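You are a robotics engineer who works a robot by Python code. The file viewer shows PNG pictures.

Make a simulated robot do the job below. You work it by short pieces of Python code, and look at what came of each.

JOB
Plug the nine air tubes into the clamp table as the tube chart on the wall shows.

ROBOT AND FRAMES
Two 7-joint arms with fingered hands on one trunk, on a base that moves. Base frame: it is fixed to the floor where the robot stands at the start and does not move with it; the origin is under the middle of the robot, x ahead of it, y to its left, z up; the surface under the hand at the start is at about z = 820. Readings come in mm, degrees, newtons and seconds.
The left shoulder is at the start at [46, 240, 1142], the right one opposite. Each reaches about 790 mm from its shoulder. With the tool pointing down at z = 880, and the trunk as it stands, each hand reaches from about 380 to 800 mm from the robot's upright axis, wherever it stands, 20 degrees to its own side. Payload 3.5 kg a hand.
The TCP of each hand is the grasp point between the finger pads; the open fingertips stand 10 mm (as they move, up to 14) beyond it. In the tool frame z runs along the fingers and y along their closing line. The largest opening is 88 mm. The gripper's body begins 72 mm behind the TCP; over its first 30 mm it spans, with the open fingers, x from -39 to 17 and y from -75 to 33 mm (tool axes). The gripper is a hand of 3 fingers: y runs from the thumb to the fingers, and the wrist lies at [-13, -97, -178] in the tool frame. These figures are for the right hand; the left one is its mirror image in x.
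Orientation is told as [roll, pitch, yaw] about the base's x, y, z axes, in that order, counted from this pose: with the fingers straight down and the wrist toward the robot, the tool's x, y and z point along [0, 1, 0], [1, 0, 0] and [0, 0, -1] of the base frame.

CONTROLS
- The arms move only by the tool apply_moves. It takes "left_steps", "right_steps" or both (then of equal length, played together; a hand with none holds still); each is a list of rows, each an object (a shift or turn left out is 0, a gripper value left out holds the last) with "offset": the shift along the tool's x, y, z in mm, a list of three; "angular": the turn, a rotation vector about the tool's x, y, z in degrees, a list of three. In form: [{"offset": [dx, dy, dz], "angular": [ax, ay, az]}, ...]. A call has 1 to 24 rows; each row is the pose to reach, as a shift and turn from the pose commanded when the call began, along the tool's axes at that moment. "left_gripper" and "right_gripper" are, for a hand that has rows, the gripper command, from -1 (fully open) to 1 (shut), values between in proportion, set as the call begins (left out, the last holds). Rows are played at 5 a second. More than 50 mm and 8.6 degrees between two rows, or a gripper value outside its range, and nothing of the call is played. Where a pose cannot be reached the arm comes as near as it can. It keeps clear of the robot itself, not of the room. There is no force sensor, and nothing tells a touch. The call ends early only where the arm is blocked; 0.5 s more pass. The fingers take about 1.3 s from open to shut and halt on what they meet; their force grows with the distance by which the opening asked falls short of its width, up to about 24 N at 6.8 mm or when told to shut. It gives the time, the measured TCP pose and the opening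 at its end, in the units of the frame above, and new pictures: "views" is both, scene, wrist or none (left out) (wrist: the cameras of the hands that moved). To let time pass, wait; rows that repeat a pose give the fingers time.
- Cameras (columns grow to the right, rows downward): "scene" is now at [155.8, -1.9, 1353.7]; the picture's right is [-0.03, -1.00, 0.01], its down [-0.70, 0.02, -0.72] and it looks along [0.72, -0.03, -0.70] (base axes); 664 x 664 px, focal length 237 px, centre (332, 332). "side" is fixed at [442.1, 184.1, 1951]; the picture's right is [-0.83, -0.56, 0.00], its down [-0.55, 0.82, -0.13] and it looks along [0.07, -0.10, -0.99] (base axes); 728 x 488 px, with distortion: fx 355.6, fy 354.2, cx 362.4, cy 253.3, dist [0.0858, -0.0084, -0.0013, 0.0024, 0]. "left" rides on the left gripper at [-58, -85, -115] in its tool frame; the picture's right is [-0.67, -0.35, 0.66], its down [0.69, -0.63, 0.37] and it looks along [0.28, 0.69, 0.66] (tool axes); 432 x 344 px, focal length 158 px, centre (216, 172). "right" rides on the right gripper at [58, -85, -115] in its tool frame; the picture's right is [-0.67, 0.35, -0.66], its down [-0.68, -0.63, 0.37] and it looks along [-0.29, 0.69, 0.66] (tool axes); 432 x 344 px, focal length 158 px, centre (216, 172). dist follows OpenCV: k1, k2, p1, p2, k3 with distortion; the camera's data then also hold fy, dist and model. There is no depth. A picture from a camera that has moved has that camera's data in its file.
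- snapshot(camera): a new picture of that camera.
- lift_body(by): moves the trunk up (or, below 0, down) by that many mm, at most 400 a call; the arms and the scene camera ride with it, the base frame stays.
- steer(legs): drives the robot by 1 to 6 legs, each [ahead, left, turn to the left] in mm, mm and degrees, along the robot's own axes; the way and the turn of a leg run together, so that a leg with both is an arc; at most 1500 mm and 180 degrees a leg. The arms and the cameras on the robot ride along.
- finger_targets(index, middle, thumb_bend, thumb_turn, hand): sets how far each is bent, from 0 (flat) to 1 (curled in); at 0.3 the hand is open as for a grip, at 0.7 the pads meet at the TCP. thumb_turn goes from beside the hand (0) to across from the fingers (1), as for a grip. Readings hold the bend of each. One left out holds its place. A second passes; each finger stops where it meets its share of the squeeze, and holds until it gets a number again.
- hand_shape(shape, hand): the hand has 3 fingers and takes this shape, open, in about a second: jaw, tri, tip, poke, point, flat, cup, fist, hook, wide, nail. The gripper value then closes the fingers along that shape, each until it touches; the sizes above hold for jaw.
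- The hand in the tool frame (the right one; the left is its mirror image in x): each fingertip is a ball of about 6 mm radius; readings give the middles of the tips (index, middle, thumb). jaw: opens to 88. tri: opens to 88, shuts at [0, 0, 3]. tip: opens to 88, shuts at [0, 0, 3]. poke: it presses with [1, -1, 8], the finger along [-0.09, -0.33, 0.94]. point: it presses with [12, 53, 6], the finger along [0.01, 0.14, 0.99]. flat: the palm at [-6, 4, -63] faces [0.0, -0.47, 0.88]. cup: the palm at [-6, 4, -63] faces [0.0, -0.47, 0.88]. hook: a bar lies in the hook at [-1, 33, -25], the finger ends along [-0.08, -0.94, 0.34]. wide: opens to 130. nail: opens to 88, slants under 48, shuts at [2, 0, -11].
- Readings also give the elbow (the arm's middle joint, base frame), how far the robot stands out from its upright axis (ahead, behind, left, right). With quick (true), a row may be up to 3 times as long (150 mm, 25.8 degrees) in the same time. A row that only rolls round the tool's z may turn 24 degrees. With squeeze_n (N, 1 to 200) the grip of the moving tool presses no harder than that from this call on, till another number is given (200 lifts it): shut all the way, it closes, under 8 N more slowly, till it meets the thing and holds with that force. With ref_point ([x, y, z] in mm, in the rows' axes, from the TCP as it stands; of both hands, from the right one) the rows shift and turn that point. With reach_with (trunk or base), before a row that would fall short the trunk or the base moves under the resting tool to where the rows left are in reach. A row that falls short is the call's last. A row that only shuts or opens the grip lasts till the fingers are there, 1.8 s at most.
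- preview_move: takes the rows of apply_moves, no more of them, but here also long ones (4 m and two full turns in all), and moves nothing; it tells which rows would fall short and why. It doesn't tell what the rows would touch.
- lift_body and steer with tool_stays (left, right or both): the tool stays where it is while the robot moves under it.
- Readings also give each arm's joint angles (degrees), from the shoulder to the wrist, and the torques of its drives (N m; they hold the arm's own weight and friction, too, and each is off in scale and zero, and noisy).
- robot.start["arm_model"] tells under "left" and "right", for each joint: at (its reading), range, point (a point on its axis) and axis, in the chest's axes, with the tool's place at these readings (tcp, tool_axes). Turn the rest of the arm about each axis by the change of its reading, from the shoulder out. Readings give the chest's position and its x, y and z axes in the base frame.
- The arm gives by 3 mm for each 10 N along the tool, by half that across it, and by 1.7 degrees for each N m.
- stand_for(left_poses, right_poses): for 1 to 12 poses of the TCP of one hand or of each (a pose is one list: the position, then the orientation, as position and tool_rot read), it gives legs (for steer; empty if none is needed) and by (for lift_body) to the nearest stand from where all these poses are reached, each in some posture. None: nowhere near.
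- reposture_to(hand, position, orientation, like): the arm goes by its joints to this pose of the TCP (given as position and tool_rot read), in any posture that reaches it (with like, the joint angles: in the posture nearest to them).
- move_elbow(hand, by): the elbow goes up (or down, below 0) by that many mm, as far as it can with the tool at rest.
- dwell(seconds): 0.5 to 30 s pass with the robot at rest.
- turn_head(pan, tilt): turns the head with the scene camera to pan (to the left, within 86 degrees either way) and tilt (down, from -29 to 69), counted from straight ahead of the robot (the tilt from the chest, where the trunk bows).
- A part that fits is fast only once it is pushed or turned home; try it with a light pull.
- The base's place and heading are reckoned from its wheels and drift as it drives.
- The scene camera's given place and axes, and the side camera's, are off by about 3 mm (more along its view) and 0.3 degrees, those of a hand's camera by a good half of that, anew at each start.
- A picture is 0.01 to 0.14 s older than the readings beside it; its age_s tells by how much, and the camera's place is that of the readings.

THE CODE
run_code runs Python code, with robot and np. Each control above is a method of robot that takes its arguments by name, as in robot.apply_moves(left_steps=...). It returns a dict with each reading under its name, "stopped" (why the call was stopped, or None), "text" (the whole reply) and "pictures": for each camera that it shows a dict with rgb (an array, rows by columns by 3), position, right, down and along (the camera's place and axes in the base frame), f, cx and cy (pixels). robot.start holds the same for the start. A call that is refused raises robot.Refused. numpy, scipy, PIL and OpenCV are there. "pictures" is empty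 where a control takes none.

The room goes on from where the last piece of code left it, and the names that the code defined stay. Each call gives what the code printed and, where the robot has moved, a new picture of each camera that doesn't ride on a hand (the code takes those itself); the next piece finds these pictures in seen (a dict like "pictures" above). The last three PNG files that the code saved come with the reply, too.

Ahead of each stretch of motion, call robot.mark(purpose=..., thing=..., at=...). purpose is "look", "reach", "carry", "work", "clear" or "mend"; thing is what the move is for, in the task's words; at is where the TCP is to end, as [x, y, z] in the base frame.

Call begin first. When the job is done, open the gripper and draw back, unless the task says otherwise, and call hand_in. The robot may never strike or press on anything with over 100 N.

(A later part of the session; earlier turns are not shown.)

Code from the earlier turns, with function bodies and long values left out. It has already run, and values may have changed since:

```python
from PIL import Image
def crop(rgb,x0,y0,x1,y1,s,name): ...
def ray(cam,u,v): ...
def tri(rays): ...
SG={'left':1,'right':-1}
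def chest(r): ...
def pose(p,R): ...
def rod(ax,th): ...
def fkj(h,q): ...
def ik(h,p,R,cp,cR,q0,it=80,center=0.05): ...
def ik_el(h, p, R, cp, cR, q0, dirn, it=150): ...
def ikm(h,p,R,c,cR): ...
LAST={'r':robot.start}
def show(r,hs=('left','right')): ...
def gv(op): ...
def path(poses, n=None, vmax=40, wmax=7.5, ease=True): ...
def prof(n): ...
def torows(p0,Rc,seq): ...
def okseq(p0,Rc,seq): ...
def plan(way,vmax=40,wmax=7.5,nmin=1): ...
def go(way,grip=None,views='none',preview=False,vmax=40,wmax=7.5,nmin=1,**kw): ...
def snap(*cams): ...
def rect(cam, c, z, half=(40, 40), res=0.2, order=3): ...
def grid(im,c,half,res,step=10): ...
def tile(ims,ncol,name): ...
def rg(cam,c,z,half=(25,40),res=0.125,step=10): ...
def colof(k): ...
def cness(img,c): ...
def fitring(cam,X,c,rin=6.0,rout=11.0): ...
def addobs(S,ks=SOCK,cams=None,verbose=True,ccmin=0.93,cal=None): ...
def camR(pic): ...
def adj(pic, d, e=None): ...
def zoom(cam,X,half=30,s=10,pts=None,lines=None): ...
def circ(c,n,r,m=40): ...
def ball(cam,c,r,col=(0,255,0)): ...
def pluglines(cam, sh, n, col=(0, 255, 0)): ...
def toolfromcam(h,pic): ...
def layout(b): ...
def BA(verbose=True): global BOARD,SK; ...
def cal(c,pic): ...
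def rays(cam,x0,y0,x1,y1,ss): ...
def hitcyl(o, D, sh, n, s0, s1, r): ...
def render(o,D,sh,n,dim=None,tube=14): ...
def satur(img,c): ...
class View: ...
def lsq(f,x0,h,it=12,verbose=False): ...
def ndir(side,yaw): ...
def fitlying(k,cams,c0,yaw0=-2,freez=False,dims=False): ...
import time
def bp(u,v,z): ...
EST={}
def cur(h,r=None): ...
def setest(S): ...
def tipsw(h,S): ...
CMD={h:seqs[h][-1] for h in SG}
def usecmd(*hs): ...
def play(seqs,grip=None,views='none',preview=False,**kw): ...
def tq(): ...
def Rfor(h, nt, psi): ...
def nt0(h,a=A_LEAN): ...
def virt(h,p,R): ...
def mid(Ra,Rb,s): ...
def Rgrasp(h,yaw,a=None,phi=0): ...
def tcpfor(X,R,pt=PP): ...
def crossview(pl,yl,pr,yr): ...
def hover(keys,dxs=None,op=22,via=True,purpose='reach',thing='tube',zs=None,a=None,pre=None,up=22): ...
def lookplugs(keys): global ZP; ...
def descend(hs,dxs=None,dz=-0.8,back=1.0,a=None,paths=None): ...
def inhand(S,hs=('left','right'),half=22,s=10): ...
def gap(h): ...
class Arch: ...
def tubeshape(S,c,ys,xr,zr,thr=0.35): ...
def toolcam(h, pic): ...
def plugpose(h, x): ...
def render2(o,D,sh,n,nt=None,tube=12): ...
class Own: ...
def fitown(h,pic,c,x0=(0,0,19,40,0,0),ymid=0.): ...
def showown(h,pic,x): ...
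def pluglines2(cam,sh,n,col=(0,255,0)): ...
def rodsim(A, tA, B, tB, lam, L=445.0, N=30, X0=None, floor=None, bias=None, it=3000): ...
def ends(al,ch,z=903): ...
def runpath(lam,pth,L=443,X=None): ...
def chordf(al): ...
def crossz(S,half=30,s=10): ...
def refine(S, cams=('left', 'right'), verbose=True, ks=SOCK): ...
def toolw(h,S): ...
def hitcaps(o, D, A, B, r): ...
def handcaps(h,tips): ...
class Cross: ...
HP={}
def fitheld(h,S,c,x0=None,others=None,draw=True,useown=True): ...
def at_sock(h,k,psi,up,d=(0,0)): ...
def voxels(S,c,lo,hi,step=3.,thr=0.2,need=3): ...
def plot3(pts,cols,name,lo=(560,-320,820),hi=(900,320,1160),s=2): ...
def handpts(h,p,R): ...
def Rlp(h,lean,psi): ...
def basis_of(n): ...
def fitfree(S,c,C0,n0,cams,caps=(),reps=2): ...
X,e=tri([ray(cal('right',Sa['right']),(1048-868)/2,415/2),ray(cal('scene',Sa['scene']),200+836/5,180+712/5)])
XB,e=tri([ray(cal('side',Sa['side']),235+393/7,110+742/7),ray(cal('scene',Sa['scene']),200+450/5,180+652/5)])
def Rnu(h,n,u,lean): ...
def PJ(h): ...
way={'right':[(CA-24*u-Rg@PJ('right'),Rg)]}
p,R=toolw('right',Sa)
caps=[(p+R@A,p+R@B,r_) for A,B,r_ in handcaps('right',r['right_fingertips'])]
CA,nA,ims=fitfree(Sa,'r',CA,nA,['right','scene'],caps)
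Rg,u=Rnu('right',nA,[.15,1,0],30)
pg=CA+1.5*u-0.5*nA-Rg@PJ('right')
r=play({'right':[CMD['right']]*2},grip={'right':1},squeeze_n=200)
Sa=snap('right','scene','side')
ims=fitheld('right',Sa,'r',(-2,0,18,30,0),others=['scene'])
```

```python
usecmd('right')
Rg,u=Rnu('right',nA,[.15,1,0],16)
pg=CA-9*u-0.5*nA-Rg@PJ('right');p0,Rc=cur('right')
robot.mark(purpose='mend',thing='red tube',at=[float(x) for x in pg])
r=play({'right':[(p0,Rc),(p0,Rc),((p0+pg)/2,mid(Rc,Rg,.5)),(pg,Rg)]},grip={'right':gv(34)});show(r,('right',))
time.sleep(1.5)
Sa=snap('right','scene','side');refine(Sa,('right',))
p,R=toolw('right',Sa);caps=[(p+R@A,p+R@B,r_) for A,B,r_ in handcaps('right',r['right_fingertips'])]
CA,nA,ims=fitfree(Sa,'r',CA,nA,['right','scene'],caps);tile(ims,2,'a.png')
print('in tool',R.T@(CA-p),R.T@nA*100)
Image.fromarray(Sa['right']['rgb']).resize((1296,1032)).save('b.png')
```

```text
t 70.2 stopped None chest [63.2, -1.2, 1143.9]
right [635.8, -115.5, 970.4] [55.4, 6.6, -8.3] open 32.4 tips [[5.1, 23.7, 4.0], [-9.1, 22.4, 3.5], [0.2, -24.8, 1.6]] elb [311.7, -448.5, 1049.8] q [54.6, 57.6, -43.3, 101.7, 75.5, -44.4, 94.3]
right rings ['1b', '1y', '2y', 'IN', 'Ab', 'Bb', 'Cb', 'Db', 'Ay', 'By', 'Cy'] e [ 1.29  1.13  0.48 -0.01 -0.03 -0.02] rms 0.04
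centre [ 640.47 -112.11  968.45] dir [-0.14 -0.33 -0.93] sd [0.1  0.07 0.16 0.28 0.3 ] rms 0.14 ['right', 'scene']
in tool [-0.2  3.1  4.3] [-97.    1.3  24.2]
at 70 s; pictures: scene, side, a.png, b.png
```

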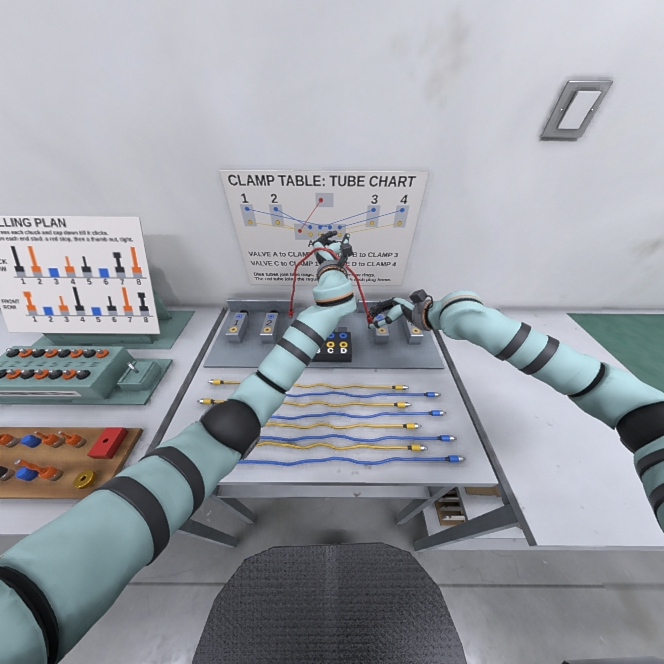

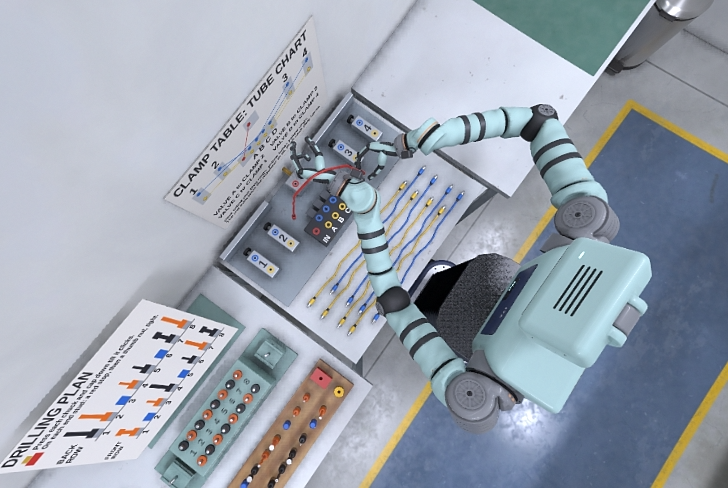

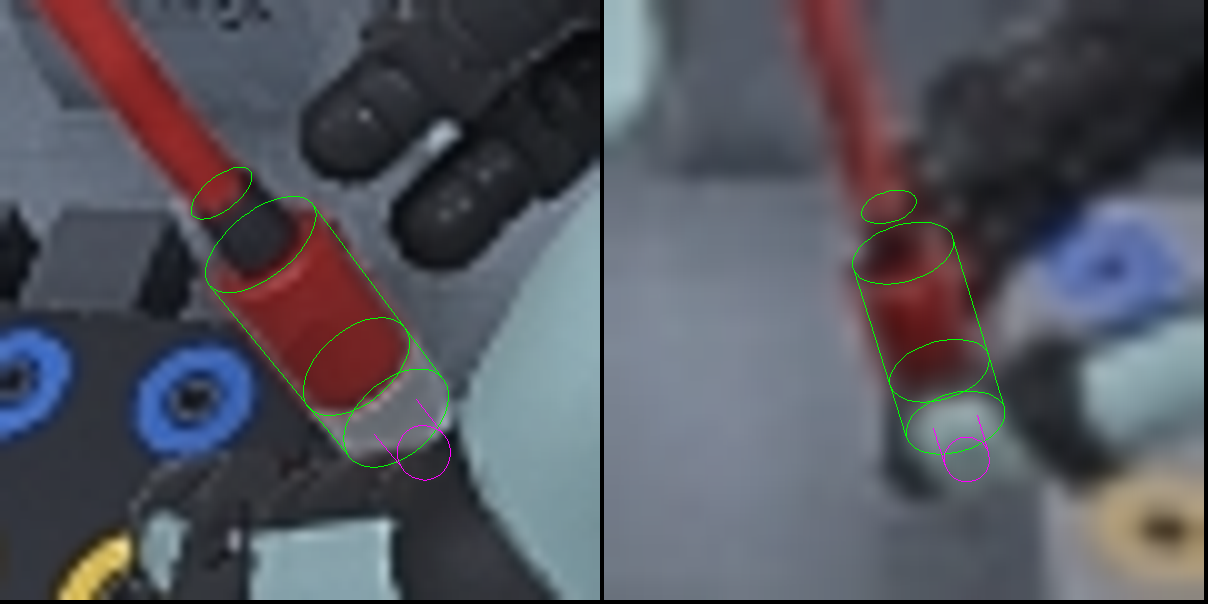

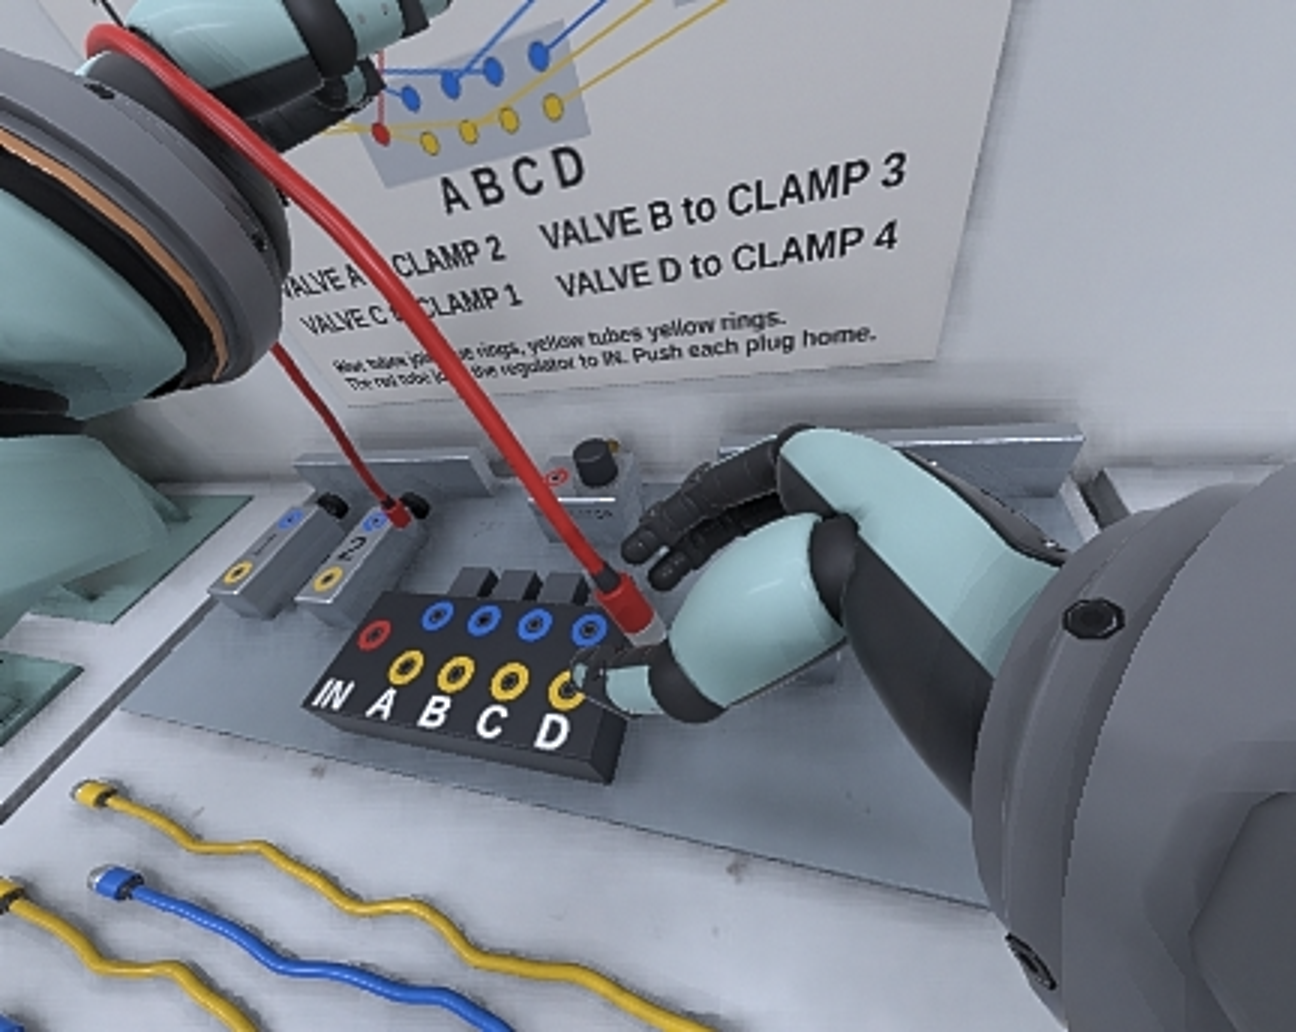

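```python
setest({'right':Sa['right']})
p0,Rc=cur('right');pg=p0+Rc@np.array([1.0,2.5,0.6])
r=play({'right':[(pg,Rc)]*2},grip={'right':1},squeeze_n=4);show(r,('right',));print(r['right_bend'])
Sa=snap('right','scene');refine(Sa,('right',))
ims=fitheld('right',Sa,'r',(0.5,0,18,14,0),others=['scene']);tile(ims,2,'a.png')
```

```text
t 71.0 stopped None chest [63.1, -1.5, 1143.9]
right [639.0, -115.6, 971.7] [55.4, 6.6, -8.3] open 14.7 tips [[4.6, 10.1, 4.2], [-9.4, 12.3, 4.1], [0.1, -15.9, 2.3]] elb [314.6, -443.9, 1051.8] q [54.9, 57.4, -43.4, 101.1, 75.9, -44.3, 93.7]
[0.65, 0.65, 0.61, 1.0]
right rings ['1b', '1y', '2y', 'R', 'IN', 'Ab', 'Bb', 'Cb', 'Ay', 'By', 'Cy', 'Dy'] e [ 0.03  0.23  0.44  0.07 -0.02  0.01] rms 0.02
right w,y,s,lean,yaw [ 3.23 -3.55 18.73 13.77  5.04 -1.05 -2.2 ] rms 0.094 ['scene'] | shoulder [ 635.01 -115.84  951.81] tilt [ -3.9  -19.94]
at 71 s; pictures: scene, side, a.png
```

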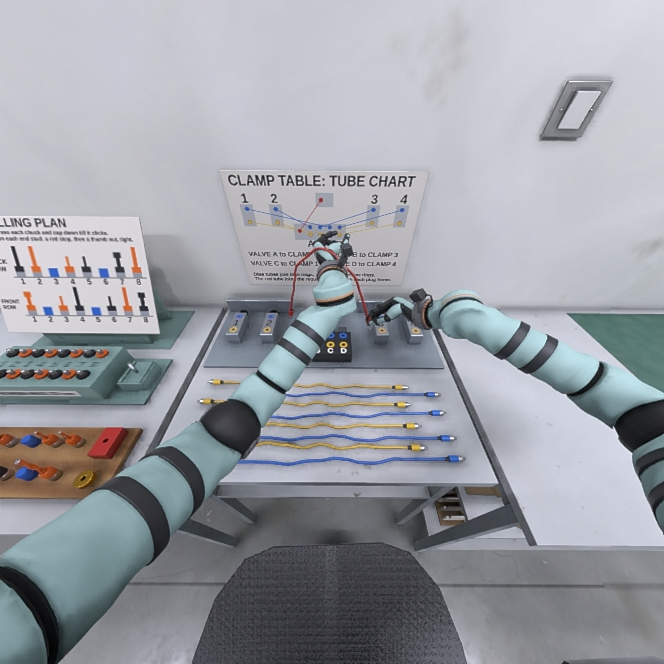

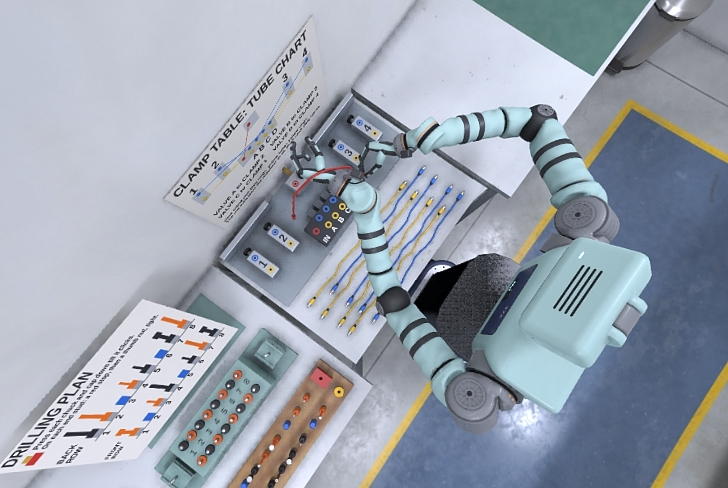

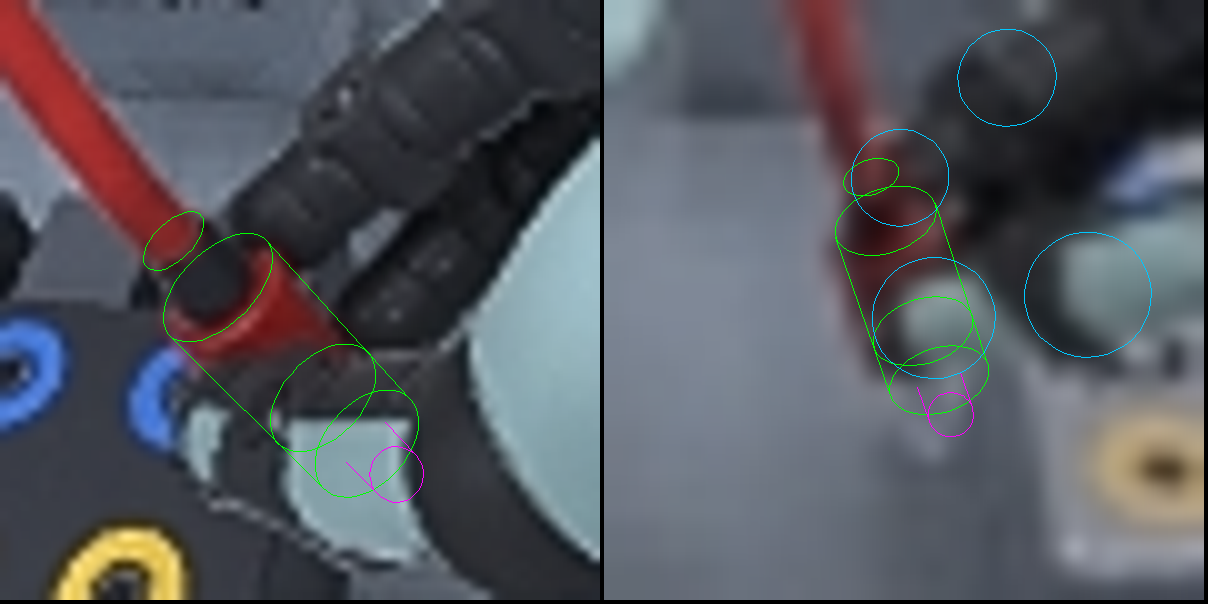

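```python
setest({'right':Sa['right']})
p0,Rc=cur('right');pg=p0+Rc@np.array([0.7,-2,3.0])
r=play({'right':[(pg,Rc)]*2},grip={'right':gv(18)});show(r,('right',))
Sa=snap('right','scene');refine(Sa,('right',))
p,R=toolw('right',Sa);caps=[(p+R@A,p+R@B,r_) for A,B,r_ in handcaps('right',r['right_fingertips'])]
ims=fitheld('right',Sa,'r',(0.5,0,18,14,0),others=['scene']);tile(ims,2,'a.png')
```

```text
t 72.2 stopped None chest [63.1, -1.5, 1143.9]
right [636.8, -113.2, 969.6] [55.4, 6.6, -8.3] open 11.6 tips [[5.8, 12.2, 3.3], [-10.5, 10.9, 3.1], [-0.5, -18.2, 2.7]] elb [313.7, -444.5, 1047.5] q [54.7, 57.0, -43.4, 101.6, 74.8, -44.6, 94.8]
right rings ['1b', '1y', '2y', 'R', 'IN', 'Ab', 'Bb', 'Cb', 'Ay', 'By', 'Cy', 'Dy'] e [ 0.95  0.11  0.31 -0.05  0.   -0.08] rms 0.04
right w,y,s,lean,yaw [ 3.05 -2.95 19.24 14.69 -0.9  -2.64 -0.4 ] rms 0.079 ['scene'] | shoulder [ 631.98 -111.95  949.81] tilt [ -9.67 -18.24]
at 73 s; pictures: scene, side, a.png
```

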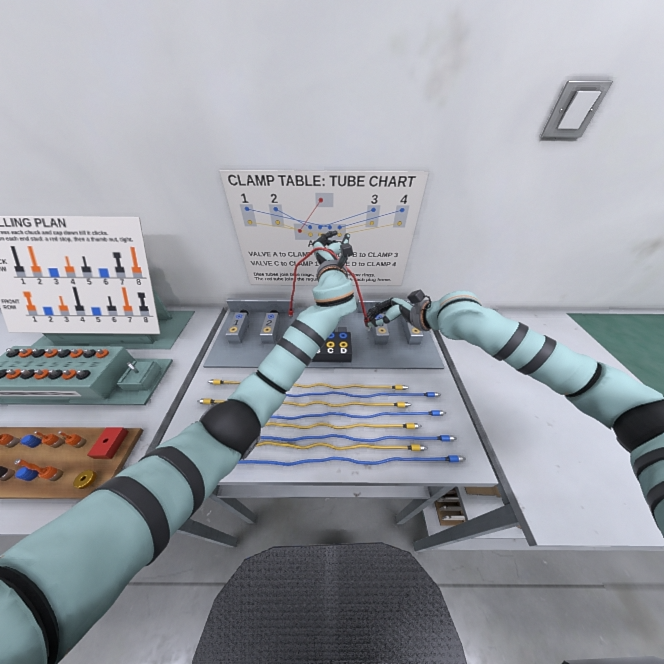

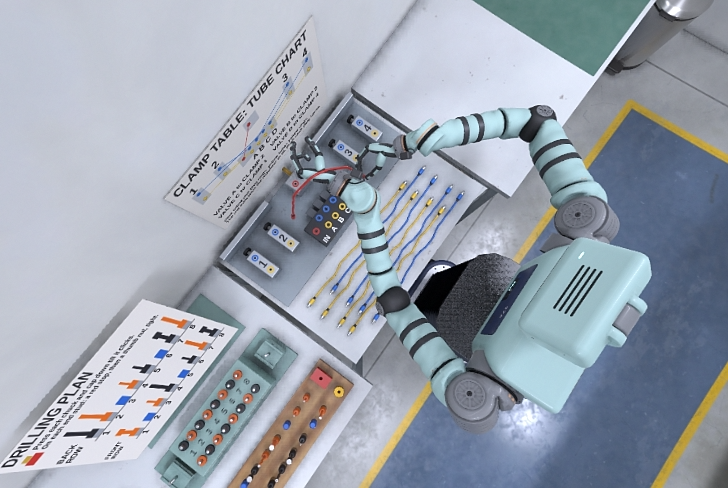

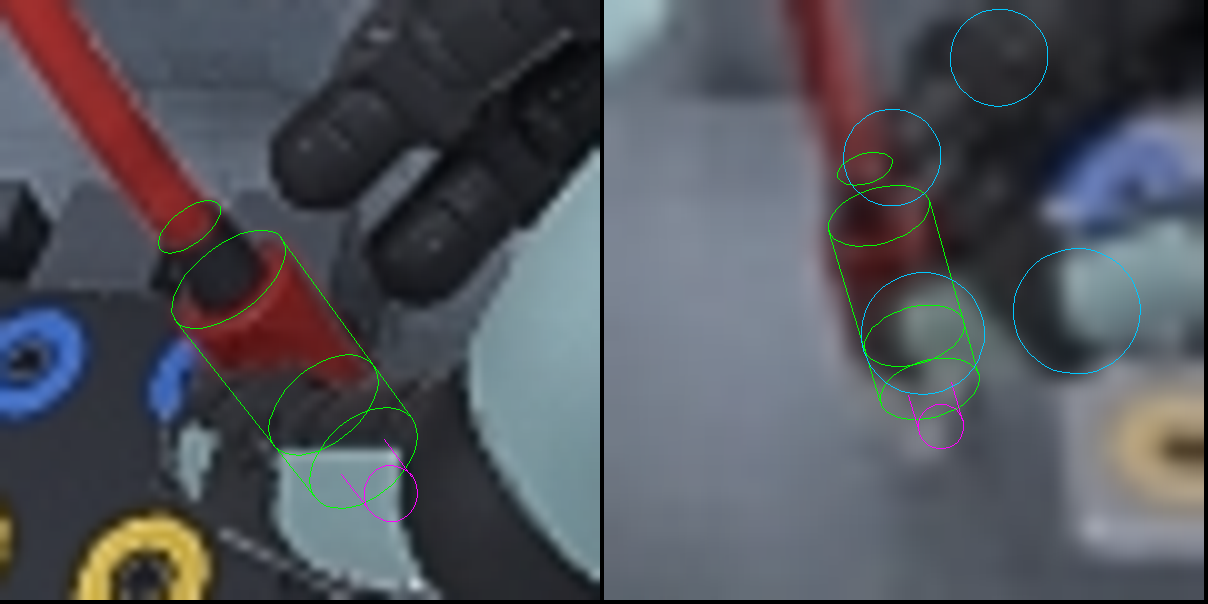

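```python
Sa=snap('right','scene','side');refine(Sa,('right',))
p,R=toolw('right',Sa);tp=[[5,15,3.2],[-9,15,3.2],[-.5,-15.5,2.3]];caps=[(p+R@A,p+R@B,r_) for A,B,r_ in handcaps('right',tp)]
sh,n=HP['right']['sh'],HP['right']['n']
CA,nA,ims=fitfree(Sa,'r',p+R@(sh-17.5*n),R@n,['right','scene'],caps)
cam=cal('right',Sa['right']);ims.append(zoom(cam,CA,30,10,lines=[ball(cam,p+R@np.array(t),6) for t in tp]));ims.append(zoom(cal('side',Sa['side']),CA,15,20,lines=pluglines2(cal('side',Sa['side']),CA+17.5*nA,nA)))
tile(ims,2,'a.png')
ct=R.T@(CA-p);nt=R.T@nA;Wt=np.array([nt[2],0,-nt[0]]);print('in tool',ct,nt*100,'w',(ct-PJ('right'))@Wt,'s',17.5+(ct-PJ('right'))@nt)
```

```text
right rings ['1b', '1y', '2y', 'R', 'IN', 'Ab', 'Bb', 'Cb', 'Ay', 'By', 'Cy', 'Dy'] e [ 0.96  0.1   0.31 -0.04  0.   -0.08] rms 0.04
centre [ 635.   -106.36  966.04] dir [-0.16 -0.32 -0.93] sd [0.16 0.13 0.15 0.47 0.51] rms 0.133 ['right', 'scene']
in tool [-1.  -2.9  6.5] [-96.8  -0.8  25. ] w 3.6384748029147684 s 17.704529696812322
at 73 s; pictures: a.png
```

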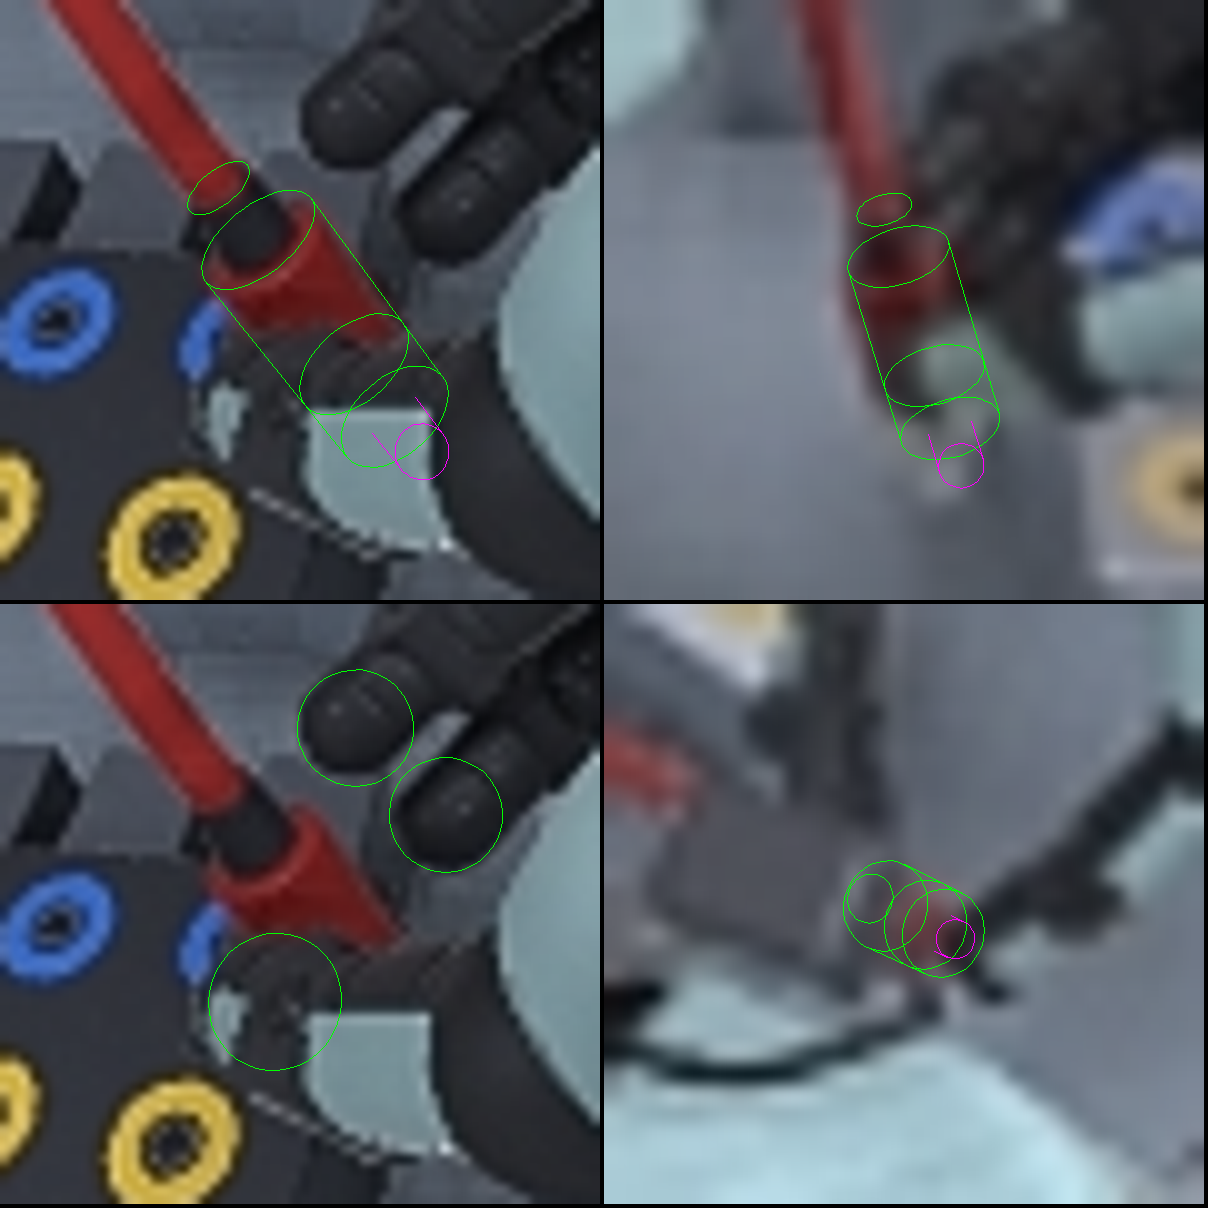

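```python
setest({'right':Sa['right']})
p0,Rc=cur('right');pg=p0+Rc@np.array([1.2,-2.7,2.9])
r=play({'right':[(pg,Rc)]});usecmd('right')
r=play({'right':[(pg,Rc)]*4},grip={'right':1},squeeze_n=5);show(r,('right',));print(r['right_bend'])
Sa=snap('right','scene');refine(Sa,('right',))
ims=fitheld('right',Sa,'r',(0.5,0,18,14,0),others=['scene']);tile(ims,2,'a.png')
```

```text
t 74.3 stopped None chest [63.1, -1.4, 1143.9]
right [635.1, -108.2, 970.0] [55.4, 6.6, -8.3] open 7.6 tips [[6.3, 9.2, 4.1], [-9.2, 8.8, 3.2], [-0.5, -12.0, 1.5]] elb [315.0, -443.3, 1048.1] q [54.6, 56.7, -43.4, 102.1, 73.8, -45.0, 95.9]
[0.66, 0.68, 0.65, 1.0]
right rings ['1b', '1y', '2y', 'R', 'IN', 'Ab', 'Bb', 'Cb', 'Ay', 'By', 'Cy', 'Dy'] e [-0.13 -0.33  0.7   0.05 -0.02 -0.01] rms 0.03
right w,y,s,lean,yaw [ 0.4  -1.68 20.45 10.31  0.64  2.73 -1.58] rms 0.087 ['scene'] | shoulder [ 631.13 -113.04  949.61] tilt [ -8.62 -22.53]
at 74 s; pictures: scene, side, a.png
```

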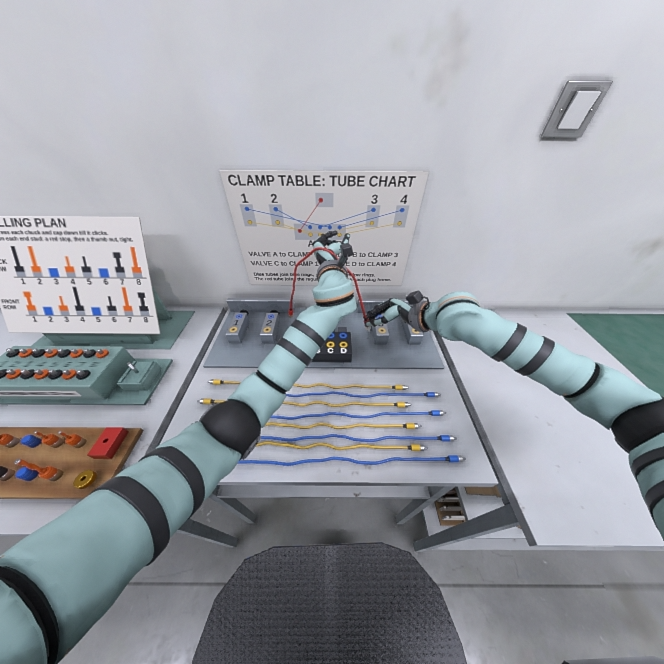

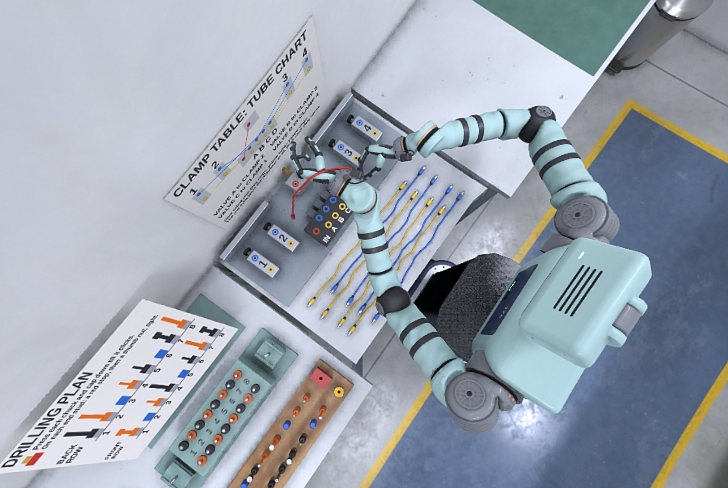

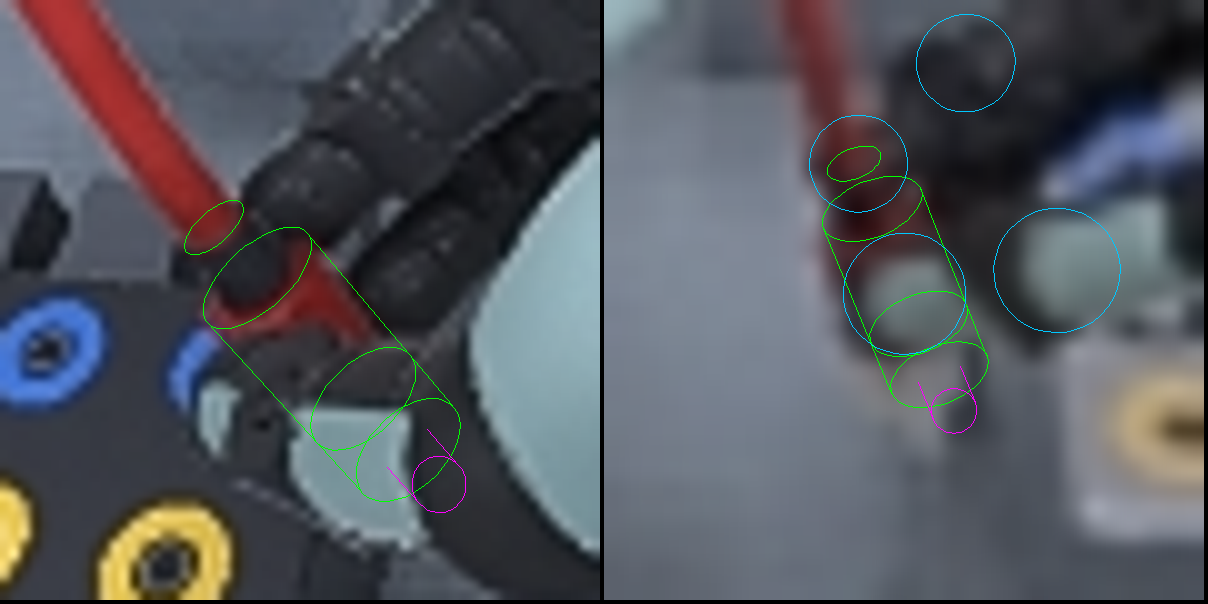

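```python
usecmd('right');EST.pop('left',None)
HP['right']['n']=nt0('right',15)
p0,Rc=cur('left');sup=np.array([-14,0,-88.]);K0=p0+Rc@sup;print(K0)
W=[]
for K,lean,psi in (([650,75,1105],-5,55),([605,150,1030],0,55),([595,175,975],3,55)):
    R=Rlp('left',lean,psi);W.append((np.array(K)-R@sup,R))
way={'left':W,'right':[(np.array([628,-105,945.]),Rfor('right',HP['right']['n'],15))]}
print(go(way,preview=True)['text'],W[-1][0])
robot.mark(purpose='mend',thing='red tube',at=[float(x) for x in W[-1][0]])
r=go(way,vmax=24,wmax=6,squeeze_n=14);show(r)
Sa=snap('left','right','scene','side')
crop(Sa['scene']['rgb'],180,220,460,420,5,'c.png');crop(Sa['side']['rgb'],235,130,425,320,6,'a.png')
tile([np.array(Image.fromarray(Sa[h]['rgb']).resize((864,688))) for h in SG],2,'b.png')
```

```text
[ 700.9    9.1 1121.2]
every row is in reach
left fingertips at the last pose, as now bent (base frame): [[679.0, 138.0, 956.0], [632.0, 146.0, 950.0], [660.0, 110.0, 956.0]]
right fingertips at the last pose, as now bent (base frame): [[638.0, -102.0, 949.0], [637.0, -107.0, 935.0], [617.0, -100.0, 944.0]] [666.4 125.  956.4]
t 78.1 stopped None chest [63.4, -0.5, 1143.1]
left [667.0, 124.2, 956.9] [-87.2, -0.3, 55.3] open 21.7 tips [[-0.2, 17.1, 3.2], [7.6, -3.9, -39.9], [0.0, -17.0, 3.1]] elb [227.6, 282.7, 866.3] q [26.4, 13.0, -20.1, 103.0, -24.8, -49.2, 151.8]
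right [627.5, -105.0, 945.6] [74.8, 0.1, -15.2] open 0.0 tips [[5.3, -3.7, 0.4], [-9.3, 3.2, 4.3], [-2.7, 1.5, 0.9]] elb [259.7, -420.5, 948.9] q [34.1, 44.3, -30.2, 103.9, 45.6, -26.4, 100.1]
at 81 s; pictures: scene, side, c.png, a.png, b.png
```

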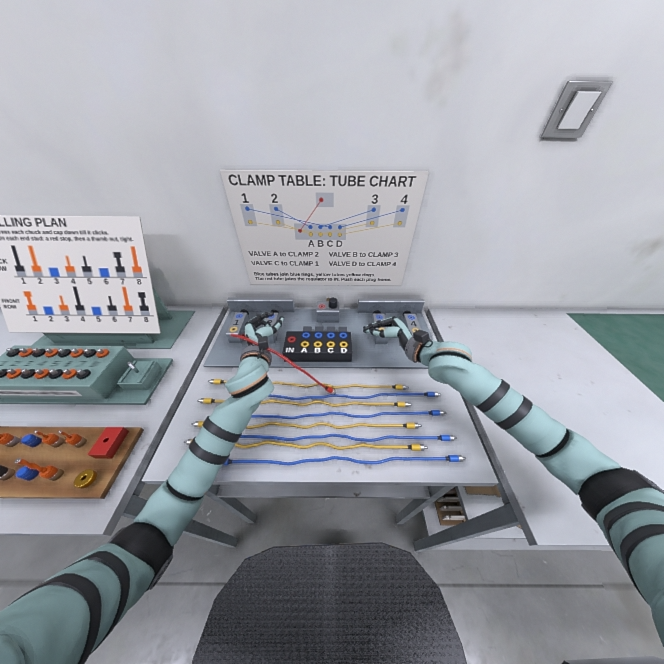

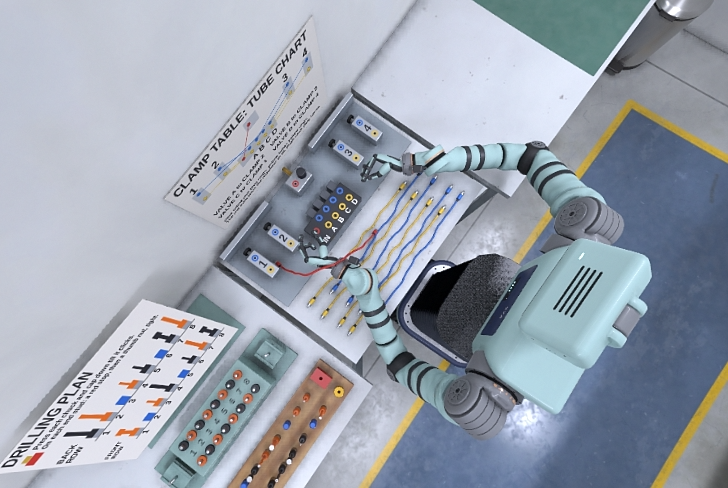

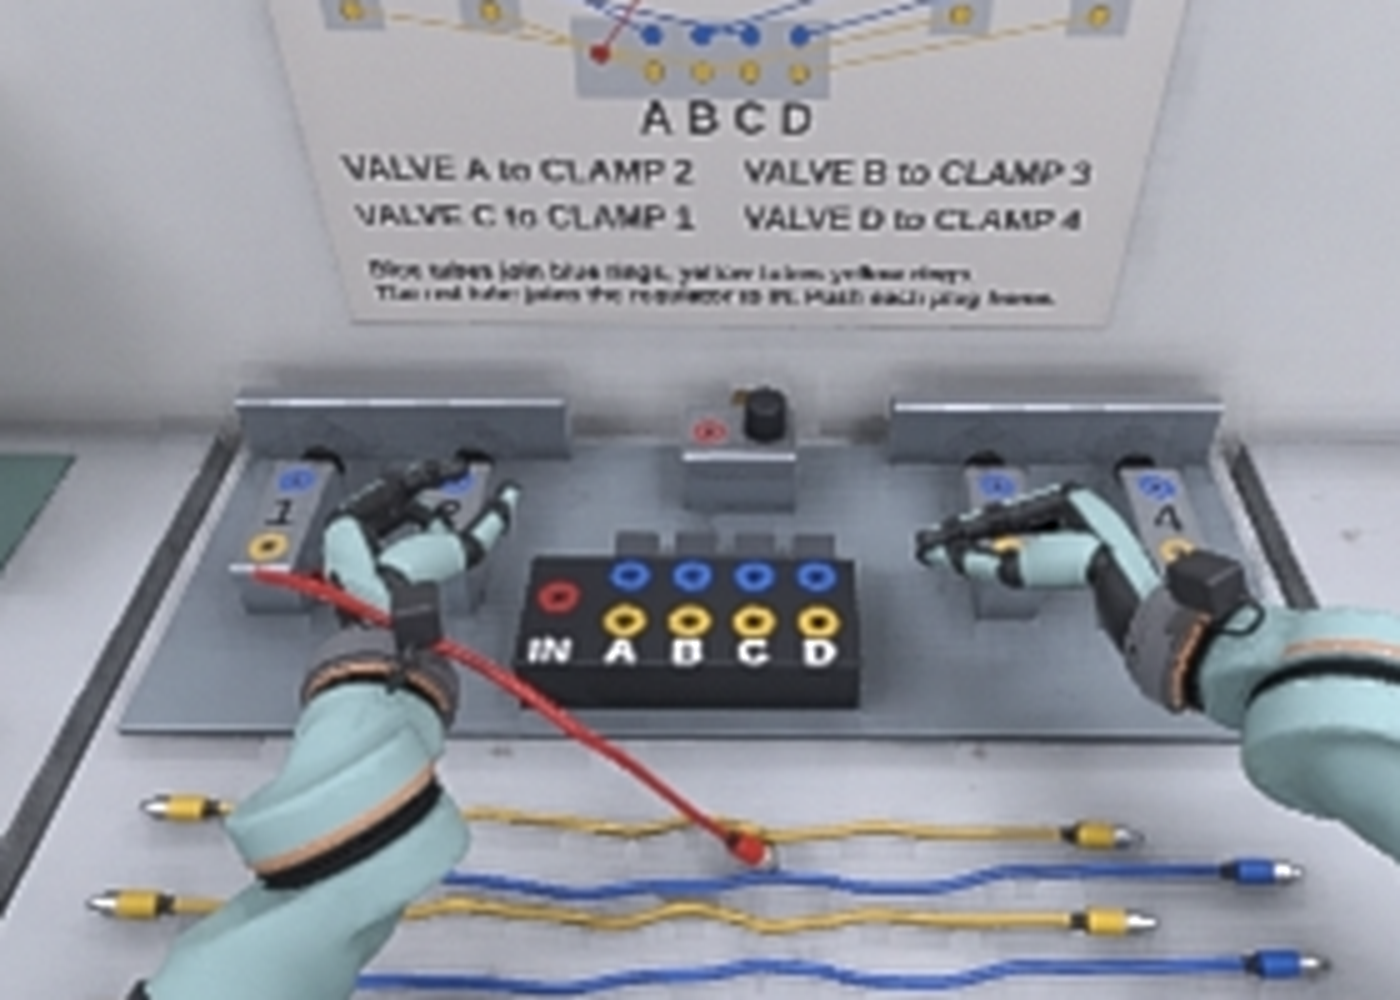

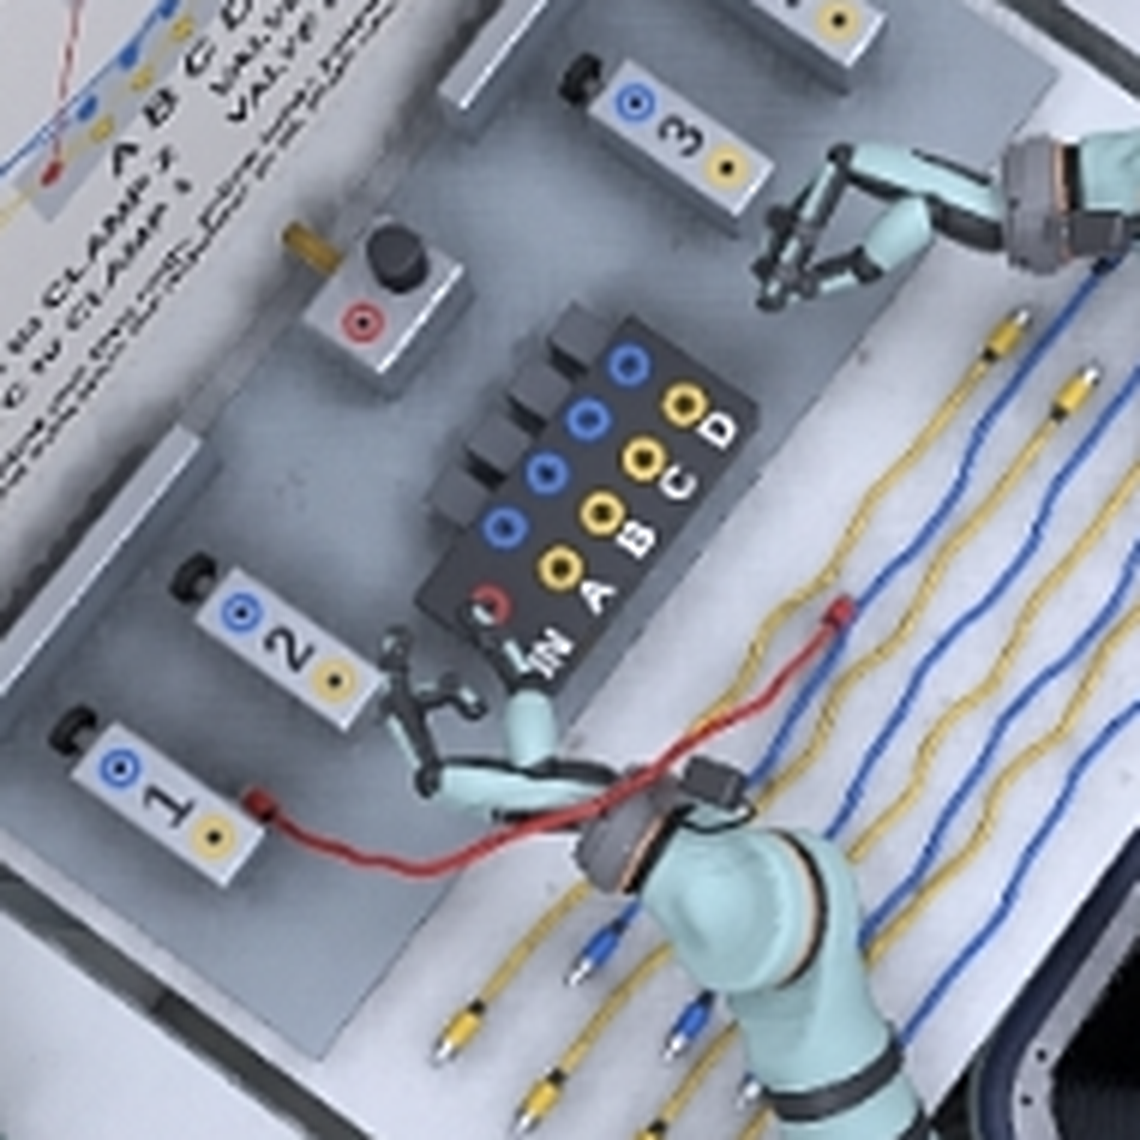

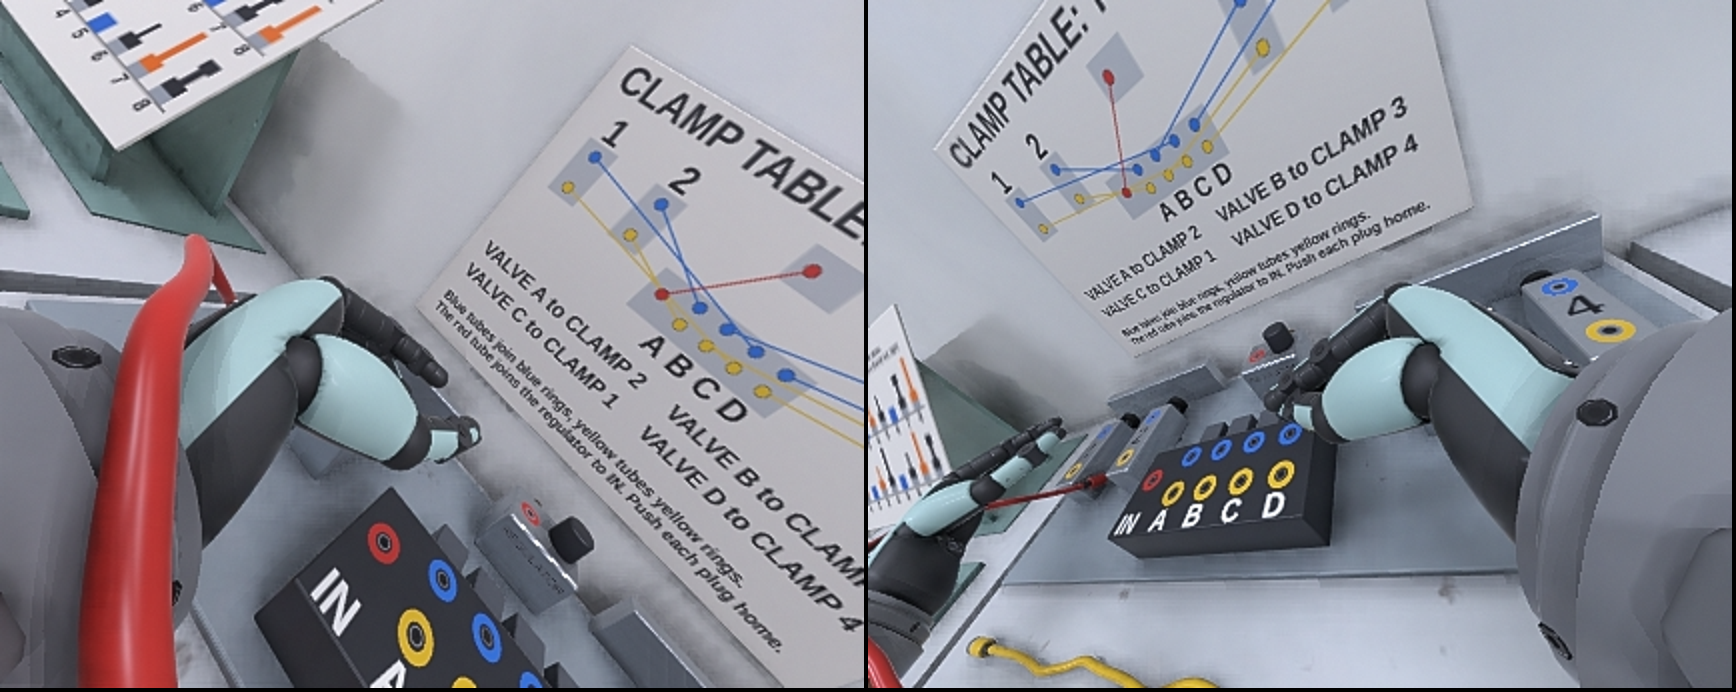

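```python
robot.mark(purpose='mend',thing='red tube',at=[628,-105,945])
r=robot.hand_shape(shape='nail',hand='right');LAST['r']=r;show(r,('right',));print(r['right_bend'])
usecmd('right');r=play({'right':[CMD['right']]*3},grip={'right':gv(20)});show(r,('right',));print(r['right_bend'])
Sa=snap('right','scene','side','left')
p,R=toolw('right',Sa);tw=np.array(r['right_fingertips'])@R.T+p
ims=[zoom(cal(c,Sa[c]),p+R@np.array([0,0,-25.]),hf,640//(2*hf),lines=[ball(cal(c,Sa[c]),t,6) for t in tw]) for c,hf in (('right',53),('scene',26),('side',26))]
tile(ims,3,'a.png')
```

```text
t 82.3 stopped None chest [63.3, -0.5, 1143.1]
right [627.4, -105.1, 945.6] [74.8, 0.1, -15.2] open 78.3 tips [[1.5, 43.4, 4.1], [-7.4, -3.3, -39.4], [0.2, -45.3, 1.4]] elb [259.7, -420.5, 948.9] q [34.1, 44.3, -30.2, 103.9, 45.6, -26.4, 100.1]
[0.35, 0.92, 0.35, 0.99]
t 84.8 stopped None chest [63.3, -0.5, 1143.1]
right [627.4, -105.1, 945.6] [74.8, 0.1, -15.2] open 20.3 tips [[1.8, 14.4, -10.4], [-7.1, -2.9, -40.4], [0.6, -17.6, -12.4]] elb [259.7, -420.5, 948.9] q [34.1, 44.3, -30.2, 103.9, 45.6, -26.4, 100.1]
[0.71, 0.93, 0.5, 1.0]
at 85 s; pictures: scene, side, a.png
```

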